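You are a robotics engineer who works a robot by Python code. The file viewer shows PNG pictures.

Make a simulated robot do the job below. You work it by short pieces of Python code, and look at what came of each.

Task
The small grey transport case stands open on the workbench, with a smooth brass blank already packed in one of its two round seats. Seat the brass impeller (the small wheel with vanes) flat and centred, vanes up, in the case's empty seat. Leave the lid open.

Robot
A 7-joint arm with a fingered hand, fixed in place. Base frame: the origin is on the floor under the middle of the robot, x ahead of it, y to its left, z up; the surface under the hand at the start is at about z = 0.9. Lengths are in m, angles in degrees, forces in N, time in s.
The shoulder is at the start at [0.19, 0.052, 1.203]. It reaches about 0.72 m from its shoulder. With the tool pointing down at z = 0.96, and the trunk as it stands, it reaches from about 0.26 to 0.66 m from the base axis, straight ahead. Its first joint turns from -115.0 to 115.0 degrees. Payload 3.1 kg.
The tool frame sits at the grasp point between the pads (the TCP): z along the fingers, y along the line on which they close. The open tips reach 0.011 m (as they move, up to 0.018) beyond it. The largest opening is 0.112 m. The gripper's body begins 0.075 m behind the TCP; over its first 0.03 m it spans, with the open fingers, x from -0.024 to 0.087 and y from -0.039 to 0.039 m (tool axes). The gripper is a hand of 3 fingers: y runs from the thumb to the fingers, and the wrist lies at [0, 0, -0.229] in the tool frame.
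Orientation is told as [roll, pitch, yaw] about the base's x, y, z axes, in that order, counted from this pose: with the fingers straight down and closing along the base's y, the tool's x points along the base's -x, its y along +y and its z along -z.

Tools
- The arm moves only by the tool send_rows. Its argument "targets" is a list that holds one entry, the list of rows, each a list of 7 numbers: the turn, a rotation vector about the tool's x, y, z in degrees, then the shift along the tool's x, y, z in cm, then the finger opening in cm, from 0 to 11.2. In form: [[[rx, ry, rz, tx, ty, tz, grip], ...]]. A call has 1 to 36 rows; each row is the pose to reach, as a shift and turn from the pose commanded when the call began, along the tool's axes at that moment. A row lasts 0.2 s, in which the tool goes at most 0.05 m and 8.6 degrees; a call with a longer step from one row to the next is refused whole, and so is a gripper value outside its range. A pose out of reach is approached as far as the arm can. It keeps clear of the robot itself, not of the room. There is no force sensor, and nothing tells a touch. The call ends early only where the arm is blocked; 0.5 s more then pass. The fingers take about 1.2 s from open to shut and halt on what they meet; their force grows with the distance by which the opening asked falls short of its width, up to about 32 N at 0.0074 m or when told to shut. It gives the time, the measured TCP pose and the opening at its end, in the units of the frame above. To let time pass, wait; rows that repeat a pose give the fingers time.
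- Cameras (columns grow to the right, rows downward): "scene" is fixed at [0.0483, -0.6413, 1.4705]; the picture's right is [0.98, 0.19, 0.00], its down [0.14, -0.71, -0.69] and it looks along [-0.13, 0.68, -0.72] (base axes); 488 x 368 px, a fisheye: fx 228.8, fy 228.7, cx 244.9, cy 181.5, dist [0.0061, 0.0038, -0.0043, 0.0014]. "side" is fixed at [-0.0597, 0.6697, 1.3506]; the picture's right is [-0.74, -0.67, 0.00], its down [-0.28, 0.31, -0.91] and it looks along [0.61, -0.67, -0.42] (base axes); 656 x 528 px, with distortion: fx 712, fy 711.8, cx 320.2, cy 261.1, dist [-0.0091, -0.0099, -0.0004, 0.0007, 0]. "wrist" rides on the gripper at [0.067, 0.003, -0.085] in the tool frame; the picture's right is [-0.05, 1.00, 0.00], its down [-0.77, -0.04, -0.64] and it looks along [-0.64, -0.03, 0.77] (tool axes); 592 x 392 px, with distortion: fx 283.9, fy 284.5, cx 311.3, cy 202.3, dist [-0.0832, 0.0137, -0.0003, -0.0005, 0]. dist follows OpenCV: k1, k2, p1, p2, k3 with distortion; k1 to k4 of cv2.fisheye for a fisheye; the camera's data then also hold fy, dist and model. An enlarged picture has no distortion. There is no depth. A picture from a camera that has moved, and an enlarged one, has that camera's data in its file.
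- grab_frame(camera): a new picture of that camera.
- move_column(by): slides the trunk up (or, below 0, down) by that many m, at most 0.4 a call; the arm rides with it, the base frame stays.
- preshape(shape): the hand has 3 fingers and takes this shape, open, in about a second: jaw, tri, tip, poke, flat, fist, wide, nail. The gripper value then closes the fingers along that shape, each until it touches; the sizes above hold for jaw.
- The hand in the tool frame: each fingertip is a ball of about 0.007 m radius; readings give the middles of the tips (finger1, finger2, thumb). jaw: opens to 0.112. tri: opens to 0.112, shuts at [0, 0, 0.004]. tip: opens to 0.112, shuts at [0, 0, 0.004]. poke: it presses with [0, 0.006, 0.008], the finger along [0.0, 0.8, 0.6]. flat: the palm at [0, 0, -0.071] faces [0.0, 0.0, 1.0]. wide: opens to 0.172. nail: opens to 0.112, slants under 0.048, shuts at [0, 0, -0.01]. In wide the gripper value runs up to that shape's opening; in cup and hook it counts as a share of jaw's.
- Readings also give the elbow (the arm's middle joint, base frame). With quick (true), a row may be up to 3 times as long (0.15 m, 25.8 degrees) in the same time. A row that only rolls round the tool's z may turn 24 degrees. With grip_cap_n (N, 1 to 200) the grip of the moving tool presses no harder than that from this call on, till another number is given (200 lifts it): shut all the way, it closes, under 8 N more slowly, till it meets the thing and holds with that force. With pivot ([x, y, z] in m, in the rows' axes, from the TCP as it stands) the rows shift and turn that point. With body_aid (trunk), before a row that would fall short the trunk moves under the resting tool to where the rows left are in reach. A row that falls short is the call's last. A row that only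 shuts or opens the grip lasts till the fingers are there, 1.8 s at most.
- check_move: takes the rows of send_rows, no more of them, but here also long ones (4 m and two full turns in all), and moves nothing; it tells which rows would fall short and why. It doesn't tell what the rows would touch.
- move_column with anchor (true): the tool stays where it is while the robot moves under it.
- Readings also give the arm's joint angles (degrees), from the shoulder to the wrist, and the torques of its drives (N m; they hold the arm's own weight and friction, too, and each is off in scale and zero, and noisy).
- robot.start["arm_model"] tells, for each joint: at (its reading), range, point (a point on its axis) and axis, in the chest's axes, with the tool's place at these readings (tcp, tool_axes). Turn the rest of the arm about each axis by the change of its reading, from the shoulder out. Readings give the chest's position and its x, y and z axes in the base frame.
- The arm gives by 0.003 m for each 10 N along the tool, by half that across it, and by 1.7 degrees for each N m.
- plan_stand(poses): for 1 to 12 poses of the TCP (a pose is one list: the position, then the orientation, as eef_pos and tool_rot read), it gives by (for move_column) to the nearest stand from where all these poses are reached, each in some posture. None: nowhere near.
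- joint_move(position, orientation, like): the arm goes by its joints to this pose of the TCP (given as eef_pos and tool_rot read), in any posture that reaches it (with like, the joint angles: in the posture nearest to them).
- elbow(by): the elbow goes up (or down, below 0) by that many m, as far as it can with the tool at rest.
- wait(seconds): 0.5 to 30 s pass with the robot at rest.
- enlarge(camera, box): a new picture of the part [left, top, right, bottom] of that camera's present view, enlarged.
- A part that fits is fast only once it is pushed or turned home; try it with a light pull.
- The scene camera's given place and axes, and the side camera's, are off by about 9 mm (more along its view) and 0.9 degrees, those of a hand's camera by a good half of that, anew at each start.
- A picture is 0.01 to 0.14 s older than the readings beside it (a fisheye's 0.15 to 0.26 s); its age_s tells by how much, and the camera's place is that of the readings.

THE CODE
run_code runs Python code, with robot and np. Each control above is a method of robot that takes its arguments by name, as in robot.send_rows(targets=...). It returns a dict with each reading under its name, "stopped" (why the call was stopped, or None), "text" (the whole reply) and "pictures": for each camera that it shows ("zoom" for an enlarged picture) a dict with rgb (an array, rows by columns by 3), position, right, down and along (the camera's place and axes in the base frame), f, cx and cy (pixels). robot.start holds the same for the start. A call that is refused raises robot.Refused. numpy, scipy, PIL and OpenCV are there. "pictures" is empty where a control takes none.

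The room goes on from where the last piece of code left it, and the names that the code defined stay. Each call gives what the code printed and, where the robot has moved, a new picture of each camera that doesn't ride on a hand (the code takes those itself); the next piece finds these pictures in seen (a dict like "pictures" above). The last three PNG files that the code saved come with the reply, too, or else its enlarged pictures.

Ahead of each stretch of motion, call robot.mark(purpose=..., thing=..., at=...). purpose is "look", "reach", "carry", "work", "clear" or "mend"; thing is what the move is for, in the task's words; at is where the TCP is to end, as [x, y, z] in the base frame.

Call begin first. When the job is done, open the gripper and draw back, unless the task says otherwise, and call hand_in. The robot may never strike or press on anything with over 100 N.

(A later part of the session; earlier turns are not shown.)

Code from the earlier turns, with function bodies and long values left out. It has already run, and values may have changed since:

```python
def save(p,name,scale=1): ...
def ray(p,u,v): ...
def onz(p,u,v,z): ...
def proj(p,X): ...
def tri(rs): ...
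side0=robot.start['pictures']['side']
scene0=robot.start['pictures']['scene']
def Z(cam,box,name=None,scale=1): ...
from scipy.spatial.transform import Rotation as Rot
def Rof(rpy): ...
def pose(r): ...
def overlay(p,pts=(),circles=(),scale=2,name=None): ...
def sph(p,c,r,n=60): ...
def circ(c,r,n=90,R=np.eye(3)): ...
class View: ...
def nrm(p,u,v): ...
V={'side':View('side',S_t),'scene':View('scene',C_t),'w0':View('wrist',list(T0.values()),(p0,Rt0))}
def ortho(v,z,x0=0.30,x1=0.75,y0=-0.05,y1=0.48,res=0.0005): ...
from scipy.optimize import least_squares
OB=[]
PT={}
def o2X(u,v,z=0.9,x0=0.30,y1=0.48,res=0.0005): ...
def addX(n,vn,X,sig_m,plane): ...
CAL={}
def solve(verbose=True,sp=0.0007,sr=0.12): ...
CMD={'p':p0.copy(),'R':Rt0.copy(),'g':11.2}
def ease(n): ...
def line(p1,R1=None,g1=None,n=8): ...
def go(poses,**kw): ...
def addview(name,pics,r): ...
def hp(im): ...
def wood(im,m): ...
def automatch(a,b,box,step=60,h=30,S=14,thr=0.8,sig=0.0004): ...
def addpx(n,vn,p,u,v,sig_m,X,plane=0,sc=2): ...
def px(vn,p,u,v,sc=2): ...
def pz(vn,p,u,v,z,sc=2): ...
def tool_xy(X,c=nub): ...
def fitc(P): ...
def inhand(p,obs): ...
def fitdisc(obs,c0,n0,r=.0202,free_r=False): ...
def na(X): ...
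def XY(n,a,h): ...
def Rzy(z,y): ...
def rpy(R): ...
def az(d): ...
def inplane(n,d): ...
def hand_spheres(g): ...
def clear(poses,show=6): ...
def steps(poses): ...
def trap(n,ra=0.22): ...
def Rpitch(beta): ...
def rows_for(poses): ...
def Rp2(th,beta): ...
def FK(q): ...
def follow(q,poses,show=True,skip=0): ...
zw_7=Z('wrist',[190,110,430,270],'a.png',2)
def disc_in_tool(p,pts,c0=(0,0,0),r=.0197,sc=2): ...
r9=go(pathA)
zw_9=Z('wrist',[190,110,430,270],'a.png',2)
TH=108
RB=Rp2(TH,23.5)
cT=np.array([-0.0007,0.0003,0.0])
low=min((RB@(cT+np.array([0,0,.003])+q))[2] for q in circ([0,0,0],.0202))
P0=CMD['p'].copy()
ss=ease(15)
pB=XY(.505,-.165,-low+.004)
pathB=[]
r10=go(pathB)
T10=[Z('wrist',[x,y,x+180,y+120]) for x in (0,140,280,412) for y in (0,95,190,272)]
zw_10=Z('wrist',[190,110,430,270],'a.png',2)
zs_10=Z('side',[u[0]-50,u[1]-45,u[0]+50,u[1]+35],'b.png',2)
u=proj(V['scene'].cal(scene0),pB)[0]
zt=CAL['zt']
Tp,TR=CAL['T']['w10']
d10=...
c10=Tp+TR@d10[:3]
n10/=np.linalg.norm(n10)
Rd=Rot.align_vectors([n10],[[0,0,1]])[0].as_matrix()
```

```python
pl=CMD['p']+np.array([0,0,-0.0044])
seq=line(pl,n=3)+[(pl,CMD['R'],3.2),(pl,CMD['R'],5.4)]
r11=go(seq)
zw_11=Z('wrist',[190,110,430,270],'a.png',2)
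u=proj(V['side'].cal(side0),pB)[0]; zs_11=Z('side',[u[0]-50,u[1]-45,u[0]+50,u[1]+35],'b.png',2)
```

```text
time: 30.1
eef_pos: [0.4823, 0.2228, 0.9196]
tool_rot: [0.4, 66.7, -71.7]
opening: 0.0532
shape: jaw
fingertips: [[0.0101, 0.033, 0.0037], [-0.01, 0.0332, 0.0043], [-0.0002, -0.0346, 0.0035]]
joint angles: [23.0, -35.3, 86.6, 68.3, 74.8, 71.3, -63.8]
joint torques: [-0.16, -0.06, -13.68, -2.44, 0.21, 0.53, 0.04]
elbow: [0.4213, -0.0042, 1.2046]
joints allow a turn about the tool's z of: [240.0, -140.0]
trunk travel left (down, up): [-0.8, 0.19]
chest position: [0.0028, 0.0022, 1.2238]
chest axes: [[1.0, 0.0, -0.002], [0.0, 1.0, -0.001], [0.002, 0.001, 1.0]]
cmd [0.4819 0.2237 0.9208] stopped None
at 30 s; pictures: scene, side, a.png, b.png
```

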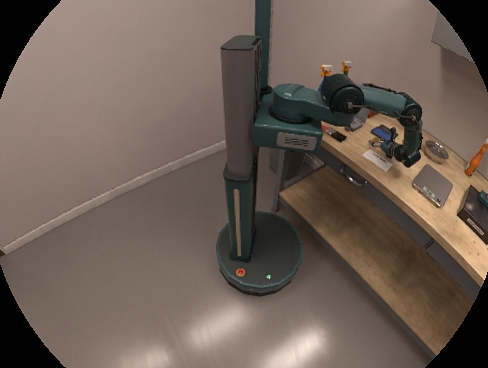

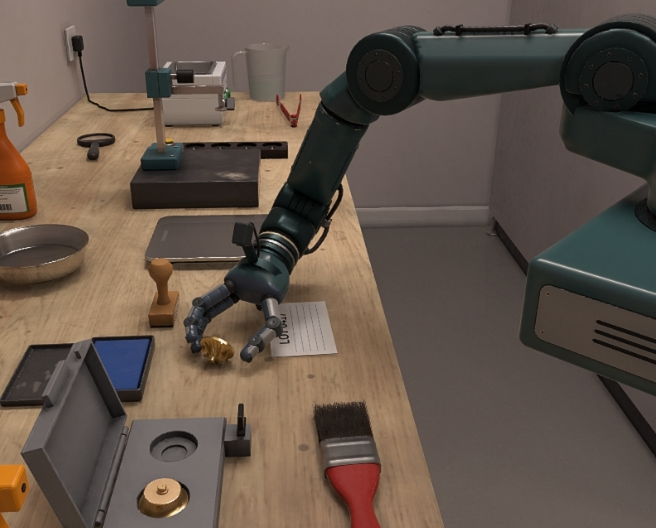

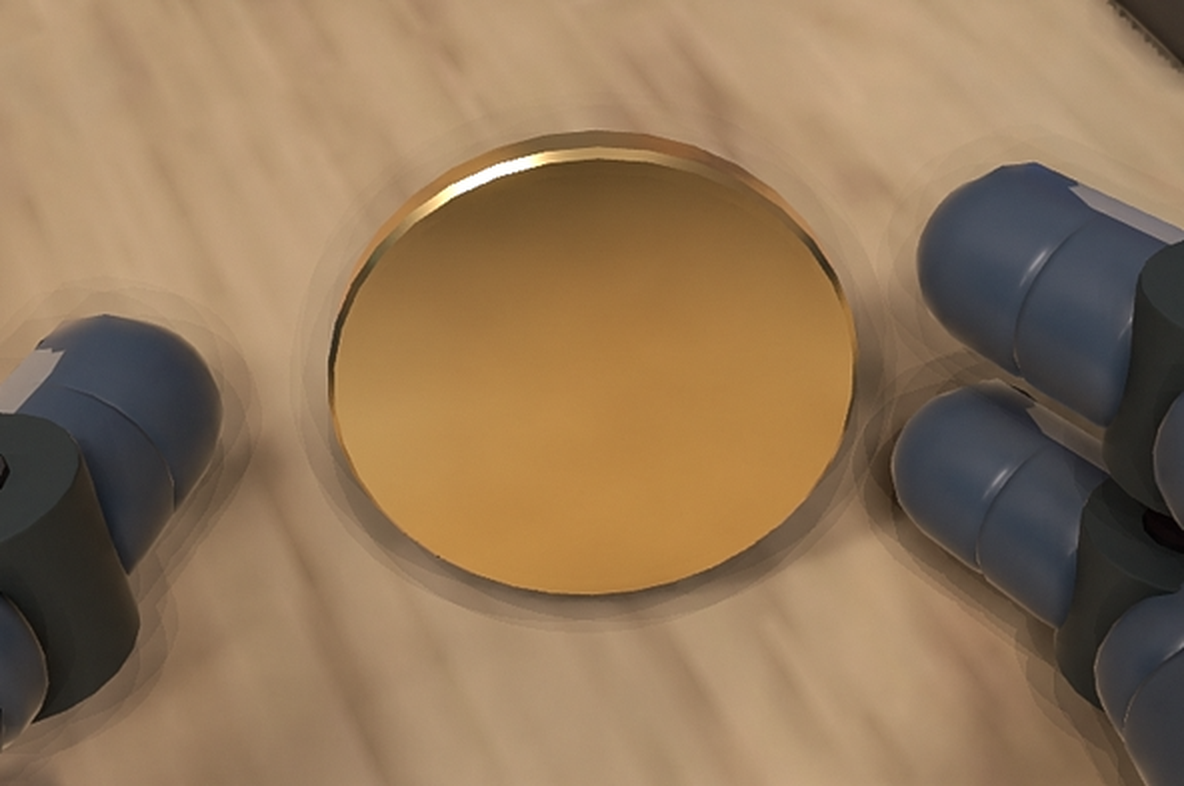

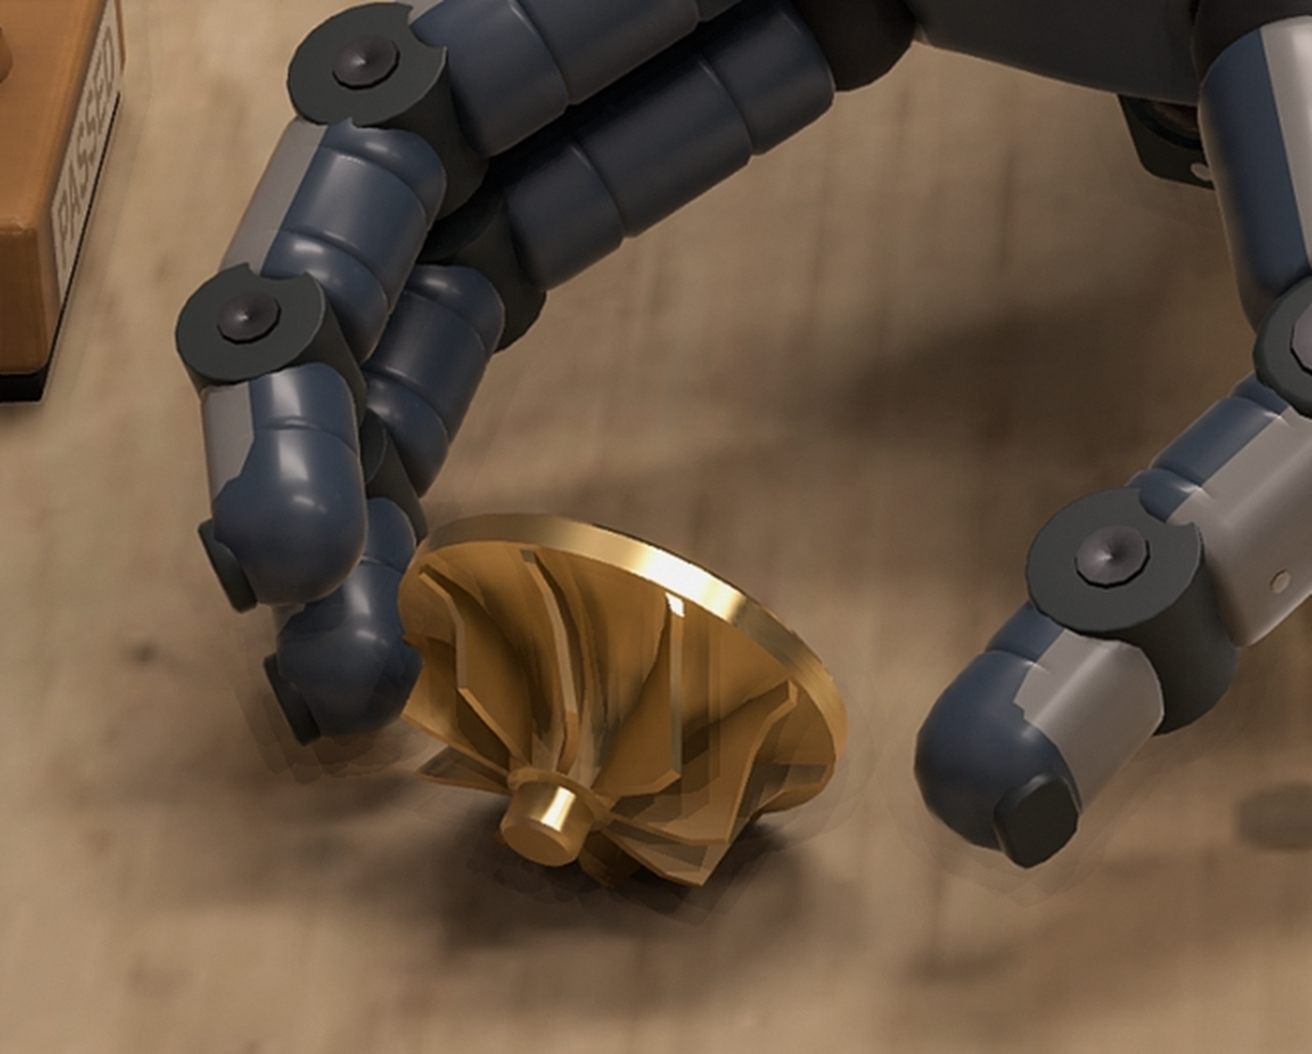

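```python
T11=[Z('wrist',[x,y,x+180,y+120]) for x in (0,140,280,412) for y in (0,95,190,272)]
addview('w11',T11,r11)
automatch('w11','w0',(0.38,0.60,0.12,0.36),step=30,h=22,thr=.7)
automatch('w11','w10',(0.38,0.60,0.12,0.36),step=30,h=22,thr=.7)
solve(); zt=CAL['zt']
Tp,TR=CAL['T']['w11']; print(Tp,Tp-CMD['p'],rpy(TR))
def fitimp(circs,pts,c0,n0):
    # circs: (view,pic,pixels,z_imp,r,weight); pts: (view,pic,pixel,z_imp) on the axis
    n0=np.array(n0,float); a=np.cross(n0,[.3,.5,.2]);a/=np.linalg.norm(a);b=np.cross(n0,a)
    def res(x):
        n=n0+a*x[3]+b*x[4]; n/=np.linalg.norm(n); out=[]
        for vn,p,P,z,r,wt in circs:
            c=x[:3]-n*z
            for u,v in P:
                o,d=px(vn,p,u,v); X=o+d*((c-o)@n)/(d@n); out.append((np.linalg.norm(X-c)-r)*1e3*wt)
        for vn,p,uv,z in pts:
            o,d=px(vn,p,*uv); out+=list(np.cross(x[:3]-n*z-o,d)*2e3)
        res.n=n; return out
    s=least_squares(res,np.r_[c0,0,0],x_scale=[1e-3]*3+[.02]*2,loss='soft_l1',f_scale=.3); res(s.x); n=res.n; c=s.x[:3]
    Rd=Rot.align_vectors([n],[[0,0,1]])[0].as_matrix()
    print('centre',c,na(c),'tilt',np.degrees(np.arccos(n[2])).round(1),'azim',np.degrees(np.arctan2(n[1],n[0])).round(1),'rms',np.sqrt(np.mean(s.fun**2)).round(2),
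      'low: face',((circ(c,.0202,R=Rd)[:,2].min()-zt)*1e3).round(1),'rim',((circ(c-n*.003,.0202,R=Rd)[:,2].min()-zt)*1e3).round(1),'vane',((circ(c-n*.0151,.0151,R=Rd)[:,2].min()-zt)*1e3).round(1))
    return c,n,Rd
e11=[(335,380),(348,305),(400,238),(470,190),(545,164),(600,160),(680,171),(755,206),(820,265),(853,355),(843,430),(800,502),(735,556),(660,586),(590,594),(500,582),(420,545),(360,475)]
s11=[(425,553),(480,541),(540,548),(600,563),(670,592),(735,624),(785,668),(825,722),(835,760)]
c11,n11,Rd=fitimp([('w11',zw_11,e11,0,.0195,1),('side',zs_11,s11,.003,.0202,.5)],[('side',zs_11,(537,840),.0204)],c10,n10)
overlay(V['side'].cal(zs_11),[c11-n11*.0204],[circ(c11-n11*.003,.0202,R=Rd),circ(c11-n11*.0151,.0151,R=Rd,n=40)],name='a.png')
overlay(V['w11'].cal(zw_11),[c11],[circ(c11,.0195,R=Rd),circ(c11-n11*.003,.0202,R=Rd)],name='b.png')
print('in tool',TR.T@(c11-Tp)*1e3,TR.T@n11)
```

```text
w11 tool [0.4812 0.2237 0.9194] [0.4823 0.2228 0.9196] [0.4801 0.2245 0.9192]
w11 w0 26 [-2.0513 -0.9769] [0.633  0.5831]
w11 w10 27 [-2.0932 -0.9612] [0.602  0.5058]
side [ 0.  -8.3 -1.4] [ 0.02  0.4  -0.16] sd [1.3 1.3 1.1] [0.05 0.04 0.1 ]
scene [-8.8 -7.4 -6.4] [0.22 0.33 0.02] sd [2.5 2.5 2.4] [0.11 0.09 0.13]
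wrist [-4.3  1.7  2.4] [0.07 0.74 0.21] sd [0.3 0.3 0.4] [0.08 0.08 0.11]
w0 [ 0.41  0.54 -0.12] [0.08 0.04 0.05]
w1 [-0.04 -0.93 -0.4 ] [-0.02 -0.05 -0.09]
w2 [-0.08  0.91 -0.  ] [ 0.01 -0.04 -0.05]
w5 [-0.45  0.17 -0.46] [ 0.02  0.04 -0.01]
w6 [ 0.06 -0.98  0.21] [-0.04  0.02  0.05]
w10 [ 0.31 -0.33  0.15] [-0.    0.01  0.04]
w11 [-0.11  0.73  0.78] [0.08 0.02 0.05]
table 0.9005 0.0004 rms 0.39 tips [0.6 0.1 0.4 0.3 0.7 0.7 0.5 0.3 0.7 0.9 0.9 1. ]
[0.4811 0.2244 0.9202] [-0.0008  0.0006 -0.0006] [  0.2061  66.8143 -71.7808]
centre [0.483  0.2263 0.9206] [ 0.5076 -0.164   0.0201] tilt 62.9 azim -69.6 rms 0.23 low: face 2.2 rim 0.8 vane -0.2
in tool [0.8683 2.4147 0.9164] [ 0.0683  0.0367 -0.997 ]
at 30 s; pictures: a.png, b.png
```

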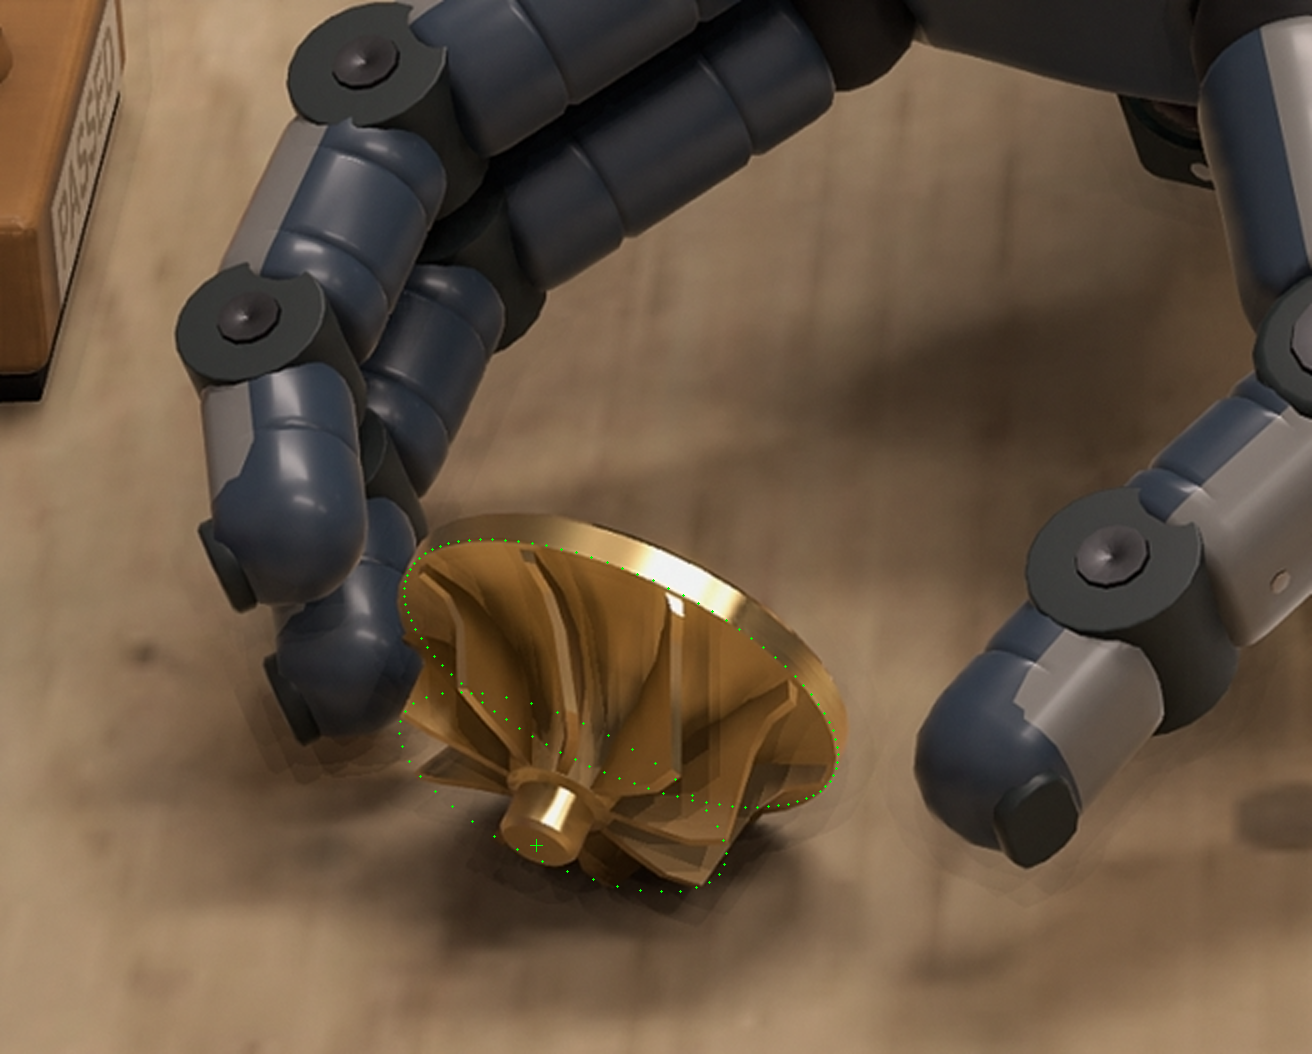

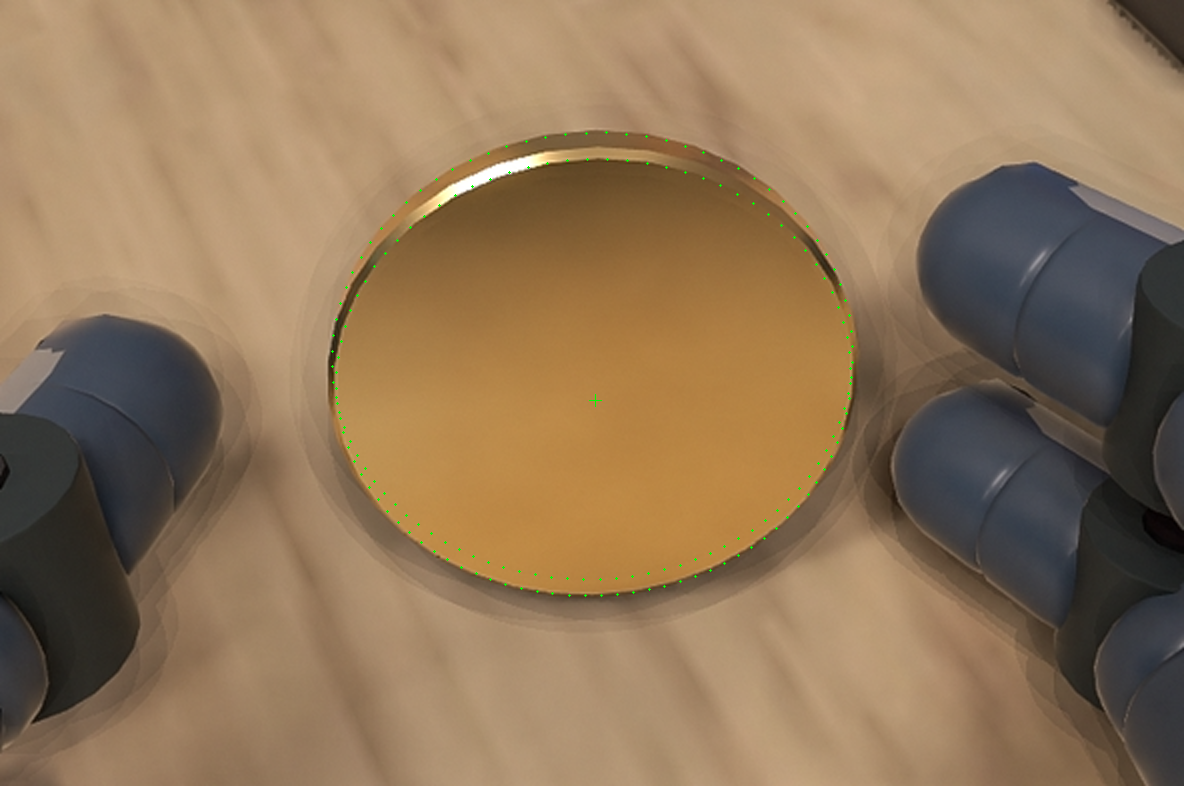

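```python
TH=110.4; off=np.array([-0.0003,0.0002,-0.0004])
cc=c11-n11*0.0028; cc[2]-=0.0004
RC=Rp2(TH,112)
pC=cc-RC@np.array([0,0.0018,0.002])-off
P0=CMD['p'].copy(); ss=trap(16,.25); pathC=[]
for s in ss:
    R=Rp2(108+(TH-108)*s,23.5+(112-23.5)*s)
    u=1-(1-s)**3
    pathC.append((P0+(pC-P0)*u+np.array([0,0,.007*np.sin(np.pi*s**.7)]),R,5.4))
steps(pathC); clear(pathC); follow(r11['joint angles'],pathC,skip=12)
def gap(poses,c,n):
    Rd=Rot.align_vectors([n],[[0,0,1]])[0].as_matrix(); P=np.vstack([circ(c-n*z,r,R=Rd) for z,r in ((0,.0202),(.003,.0202),(.009,.017),(.0153,.0151),(.0204,.0036))])
    return [round(min(np.linalg.norm(P-(p+R@q),axis=1).min()-r for q,r in hand_spheres(g))*1e3,1) for p,R,g in poses]
print(np.array(gap(pathC,c11,n11)))
print(robot.check_move(targets=[rows_for(pathC)])['text'])
robot.mark(purpose='mend',thing='brass impeller',at=[float(a) for a in pC.round(4)])
```

```text
max step 0.0019 6.76 rows 16
[('bench', np.float64(2.8), 0, 5), ('pad', np.float64(20.2), 15, 1), ('stamp', np.float64(22.0), 0, 8), ('lid2', np.float64(25.4), 15, 17), ('lid1', np.float64(27.8), 15, 17), ('lid3', np.float64(28.8), 15, 17)]
12 [ -1. -44.  59.  86. -16.  41.  38.] min|j6| 37
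13 [ -3. -44.  62.  83. -21.  46.  44.] min|j6| 42
14 [ -5. -45.  63.  81. -24.  49.  47.] min|j6| 47
15 [ -5. -45.  64.  80. -25.  50.  48.] min|j6| 50
[5.8 5.4 5.1 5.  5.1 5.2 5.5 5.7 6.  6.2 6.4 6.6 6.7 6.7 6.8 6.7]
every row is in reach
fingertips at the last pose, as now bent (base frame): [[0.509, 0.247, 0.914], [0.515, 0.23, 0.92], [0.448, 0.215, 0.918]]
at 30 s; pictures: scene, side
```

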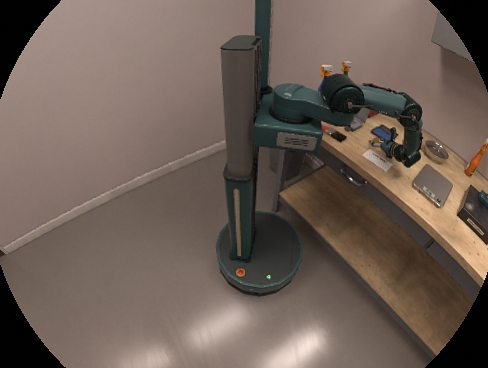

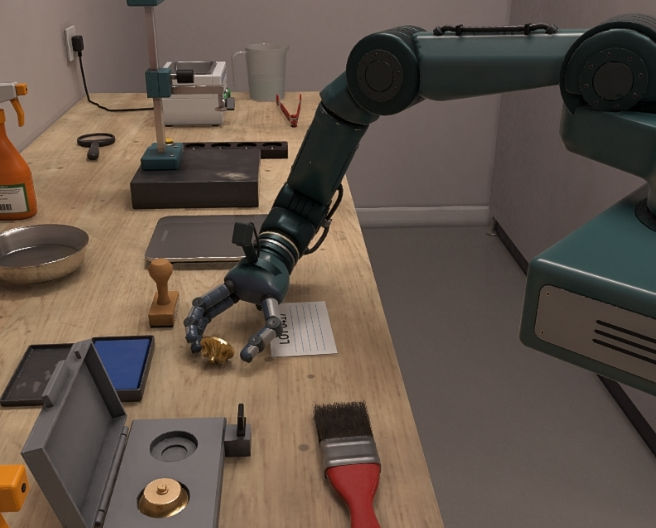

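```python
r12=go(pathC)
T12=[Z('wrist',[x,y,x+180,y+120]) for x in (0,140,280,412) for y in (0,95,190,272)]
addview('w12',T12,r12)
zw_12=Z('wrist',[190,110,430,270],'a.png',2)
u=proj(V['side'].cal(side0),pB)[0]; zs_12=Z('side',[u[0]-50,u[1]-45,u[0]+50,u[1]+35],'b.png',2)
u=proj(V['scene'].cal(scene0),pB)[0]; zc_12=Z('scene',[u[0]-15,u[1]-18,u[0]+15,u[1]+12],'c.png',2)
```

```text
time: 33.5
eef_pos: [0.4792, 0.228, 0.922]
tool_rot: [0.2, -21.9, -69.7]
opening: 0.0535
shape: jaw
fingertips: [[0.0098, 0.0344, 0.0041], [-0.01, 0.0332, 0.0043], [-0.0002, -0.0346, 0.0035]]
joint angles: [-15.2, -31.6, 59.5, 88.2, -27.9, 45.6, 48.5]
joint torques: [-0.15, -0.24, -12.98, -2.5, -0.2, 0.21, 0.08]
elbow: [0.3499, 0.1977, 1.3093]
joints allow a turn about the tool's z of: [120.0, -220.0]
trunk travel left (down, up): [-0.8, 0.19]
chest position: [0.0014, 0.0028, 1.2193]
chest axes: [[1.0, 0.0, -0.0017], [0.0, 1.0, -0.0027], [0.0017, 0.0027, 1.0]]
cmd [0.4805 0.2285 0.9212] stopped None
w12 tool [0.4789 0.2284 0.9219] [0.4792 0.228  0.922 ] [0.4786 0.2288 0.9217]
at 34 s; pictures: scene, side, a.png, b.png, c.png
```

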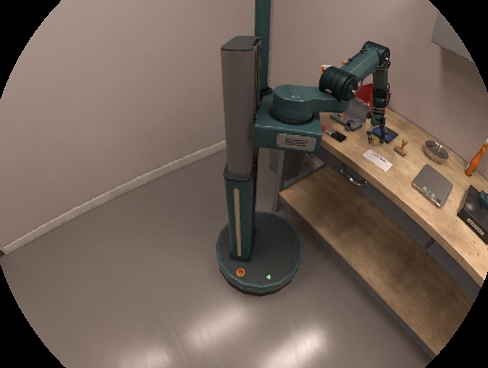

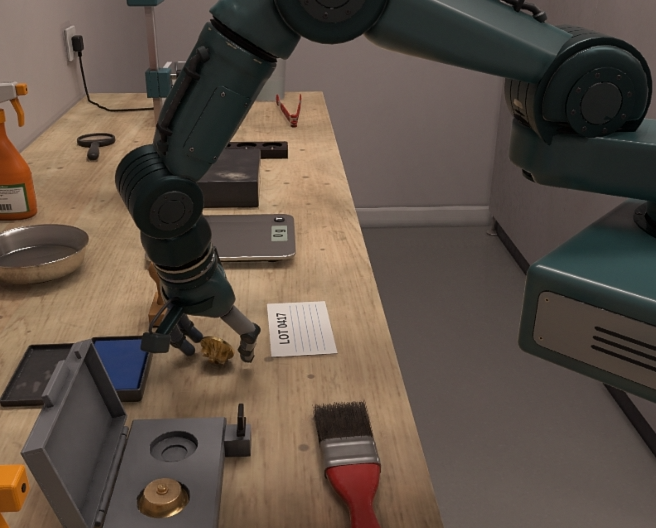

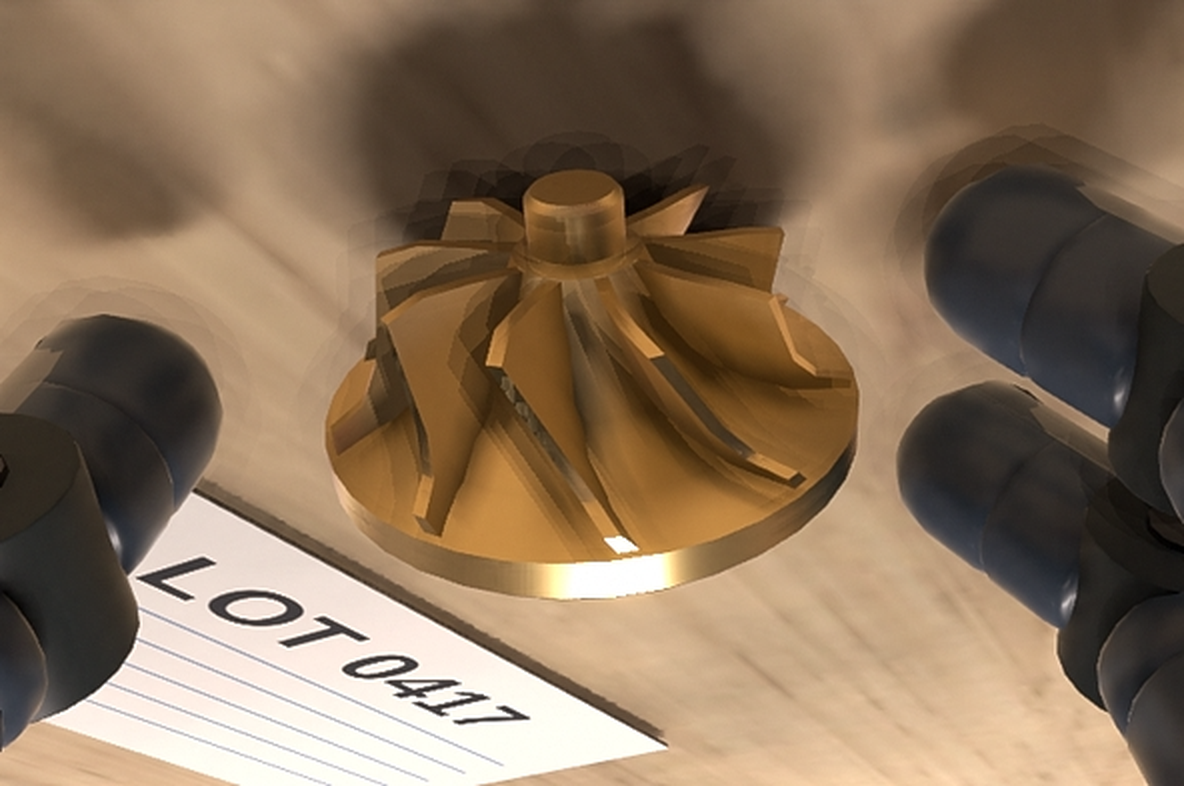

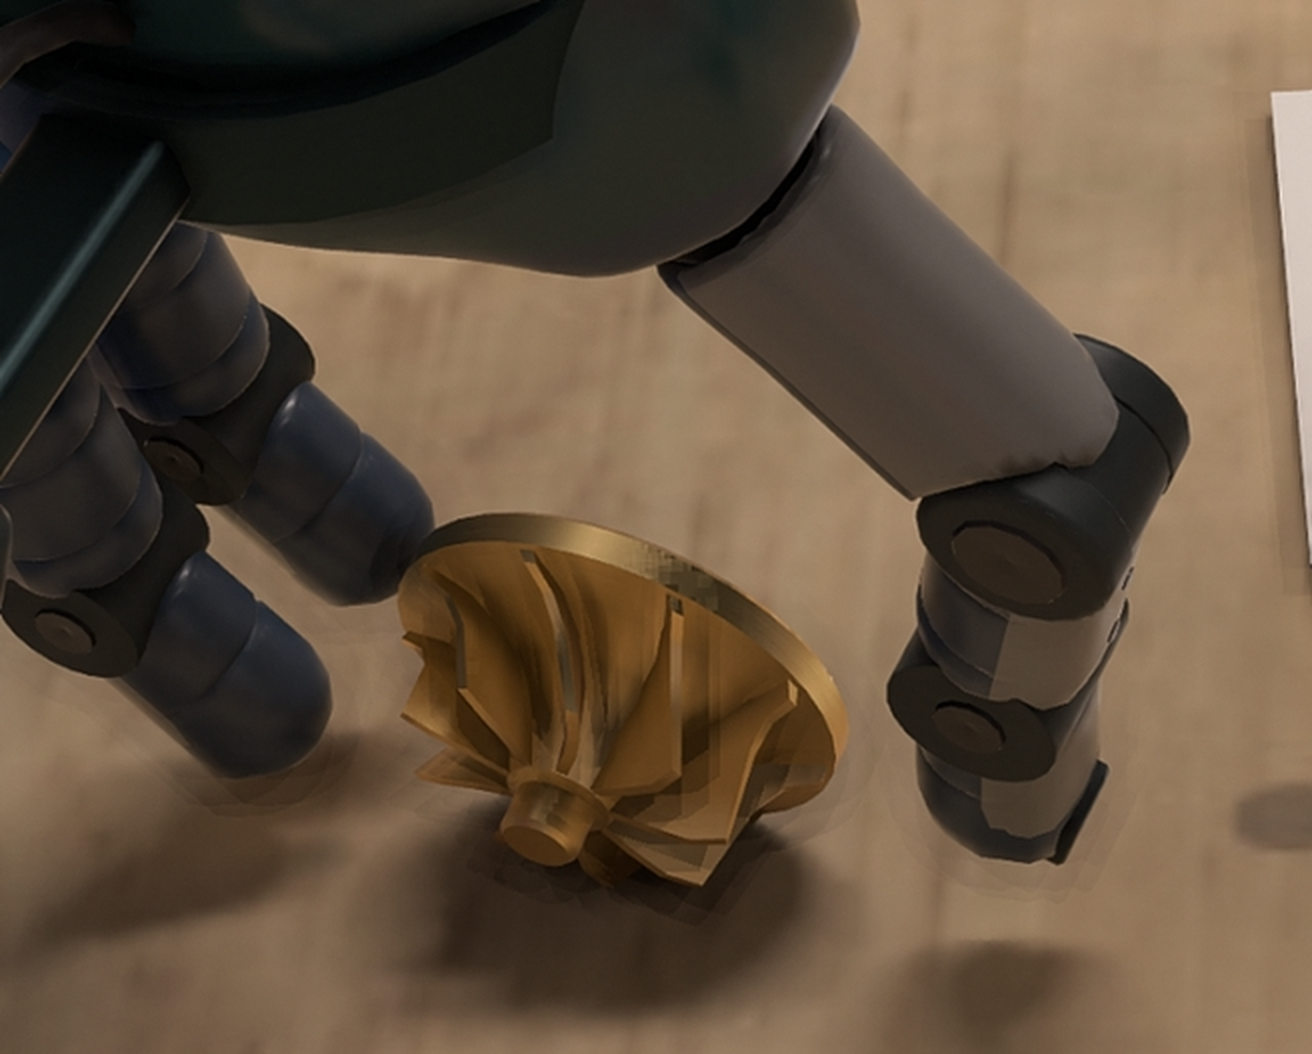

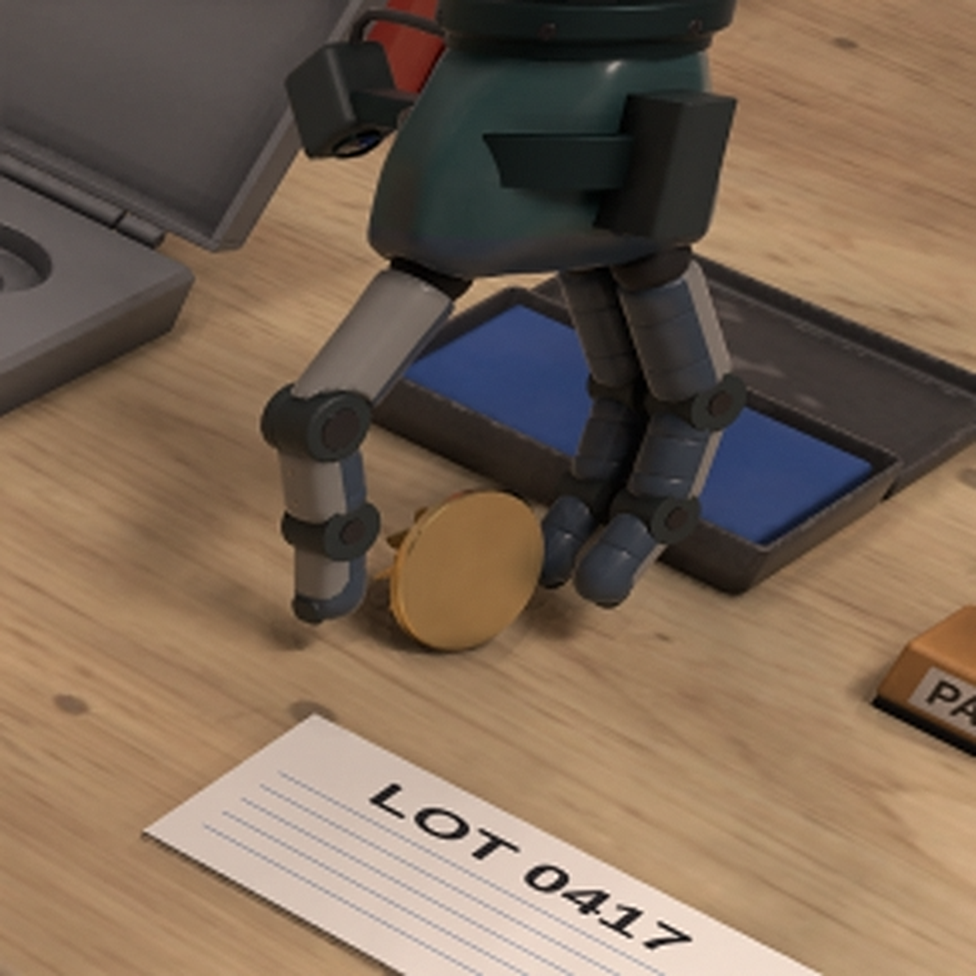

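```python
automatch('w12','w0',(0.38,0.62,0.10,0.32),step=30,h=22,thr=.7)
addpx('c1','w12',zw_12,667,744,.0003,PT['c1']['X'])
solve(); zt=CAL['zt']
Tp,TR=CAL['T']['w12']; print(Tp,Tp-CMD['p'],rpy(TR))
e12=[(326,425),(342,478),(400,525),(470,552),(570,565),(660,557),(750,525),(820,470),(858,395),(842,347),(343,380)]
c12,n12,Rd=fitimp([('w11',zw_11,e11,0,.0195,1),('w12',zw_12,e12,.003,.0202,1),('side',zs_11,s11,.003,.0202,.5)],[('side',zs_11,(537,840),.0204),('w12',zw_12,(574,190),.0204)],c11,n11)
overlay(V['w12'].cal(zw_12),[c12-n12*.0204]+[Tp+TR@t for t in ([.01,.0337,.004],[-.01,.0337,.004],[0,-.0346,.0034])],[circ(c12-n12*.003,.0202,R=Rd),circ(c12-n12*.0151,.0151,R=Rd,n=40)],name='a.png')
print('disc (z=2.8) in tool',TR.T@(c12-n12*.0028-Tp)*1e3,TR.T@n12)
print(tri([px('side',zs_11,537,840),px('w12',zw_12,574,190)]),c12-n12*.0204)
```

```text
w12 w0 16 [-1.565   1.2026] [0.65   1.1311]
side [ 0.5 -8.  -1.5] [ 0.02  0.4  -0.21] sd [1.3 1.3 1.1] [0.05 0.04 0.1 ]
scene [-7.7 -6.8 -7.7] [0.27 0.34 0.03] sd [2.5 2.4 2.4] [0.11 0.09 0.13]
wrist [-4.3  1.7  2.6] [0.04 0.72 0.24] sd [0.3 0.3 0.4] [0.08 0.07 0.11]
w0 [ 0.37  0.6  -0.06] [0.05 0.05 0.03]
w1 [-0.17 -0.92 -0.31] [-0.02 -0.05 -0.09]
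w2 [-0.19  0.95  0.09] [ 0.01 -0.04 -0.04]
w5 [-0.33  0.21 -0.3 ] [ 0.02  0.04 -0.02]
w6 [-0.13 -0.87  0.34] [-0.04  0.02  0.04]
w10 [ 0.14 -0.3   0.31] [0.   0.02 0.04]
w11 [-0.29  0.76  0.94] [0.08 0.03 0.05]
w12 [ 0.78 -0.24 -0.88] [-0.   -0.04  0.06]
table 0.9006 0.0004 rms 8.89 tips [0.6 0.1 0.3 0.2 0.7 0.7 0.7 0.4 0.8 1.  0.9 1.1]
[0.4797 0.2281 0.921 ] [-0.0009 -0.0003 -0.0002] [  0.2133 -21.9084 -69.691 ]
centre [0.4828 0.2264 0.9206] [ 0.5075 -0.1637  0.02  ] tilt 63.2 azim -69.1 rms 0.32 low: face 1.9 rim 0.6 vane -0.3
disc (z=2.8) in tool [0.4319 2.3245 1.602 ] [-0.9964  0.0097 -0.0848]
(array([0.4759, 0.2439, 0.9124]), [np.float64(0.00012111340768752857), np.float64(0.00012111340768756047)]) [0.4763 0.2434 0.9114]
at 34 s; pictures: a.png
```

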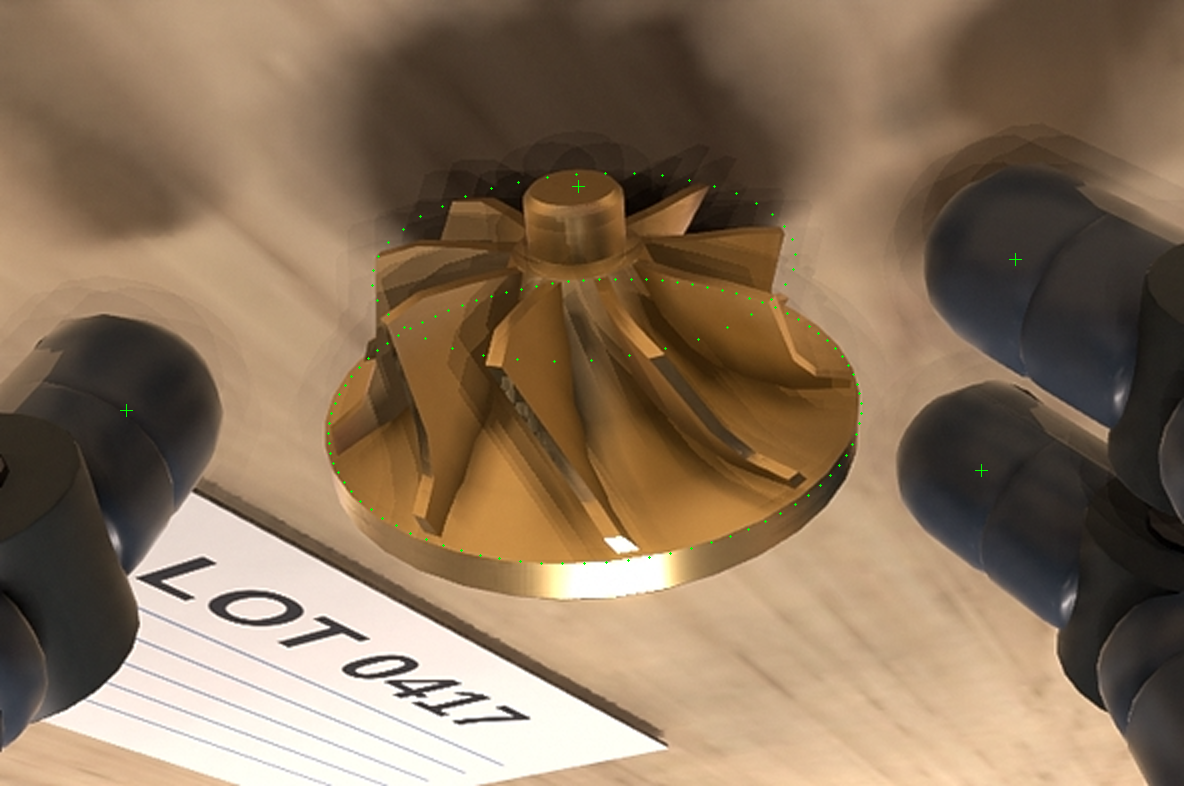

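```python
OB[:]=[o for o in OB if not(o[0]=='c1' and o[1]=='w12')]
addpx('c2','w12',zw_12,667,744,.0003,PT['c2']['X']); solve(); zt=CAL['zt']
r13=go([(CMD['p'],CMD['R'],2.9)],grip_cap_n=10)
zw_13=Z('wrist',[190,110,430,270],'a.png',2)
u=proj(V['side'].cal(side0),pB)[0]; zs_13=Z('side',[u[0]-50,u[1]-45,u[0]+50,u[1]+35],'b.png',2)
u=proj(V['scene'].cal(scene0),pB)[0]; zc_13=Z('scene',[u[0]-15,u[1]-18,u[0]+15,u[1]+12],'c.png',2)
```

```text
side [ 0.1 -8.3 -1.4] [ 0.02  0.4  -0.17] sd [1.3 1.3 1.1] [0.05 0.04 0.1 ]
scene [-9.  -7.2 -6.7] [0.24 0.33 0.01] sd [2.5 2.4 2.4] [0.11 0.09 0.13]
wrist [-4.3  1.8  2.6] [0.07 0.72 0.22] sd [0.3 0.3 0.4] [0.08 0.07 0.11]
w0 [ 0.29  0.54 -0.07] [0.08 0.05 0.05]
w1 [-0.16 -0.87 -0.32] [-0.01 -0.05 -0.09]
w2 [-0.17  0.99  0.1 ] [ 0.02 -0.04 -0.04]
w5 [-0.42  0.14 -0.37] [ 0.02  0.04 -0.02]
w6 [-0.15 -0.84  0.35] [-0.04  0.02  0.04]
w10 [ 0.11 -0.32  0.29] [0.   0.02 0.04]
w11 [-0.32  0.74  0.93] [0.08 0.03 0.05]
w12 [ 1.17 -0.16 -0.74] [-0.01  0.    0.02]
table 0.9006 0.0004 rms 0.39 tips [0.5 0.1 0.3 0.3 0.7 0.7 0.5 0.4 0.9 1.1 1.  1.1]
time: 34.8
eef_pos: [0.4792, 0.2278, 0.922]
tool_rot: [0.2, -21.9, -69.7]
opening: 0.0264
shape: jaw
fingertips: [[0.0096, 0.0206, 0.0043], [-0.0099, 0.0155, 0.0029], [-0.0001, -0.0164, 0.0024]]
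joint angles: [-15.1, -31.7, 59.5, 88.3, -27.9, 45.6, 48.4]
joint torques: [-0.14, 0.42, -12.55, -3.38, -0.16, 0.16, 0.02]
elbow: [0.3499, 0.1977, 1.3093]
joints allow a turn about the tool's z of: [120.0, -220.0]
trunk travel left (down, up): [-0.796, 0.194]
chest position: [0.0013, 0.0026, 1.2193]
chest axes: [[1.0, 0.0, -0.0016], [0.0, 1.0, -0.0026], [0.0016, 0.0026, 1.0]]
cmd [0.4805 0.2285 0.9212] stopped None
at 35 s; pictures: scene, side, a.png, b.png, c.png
```

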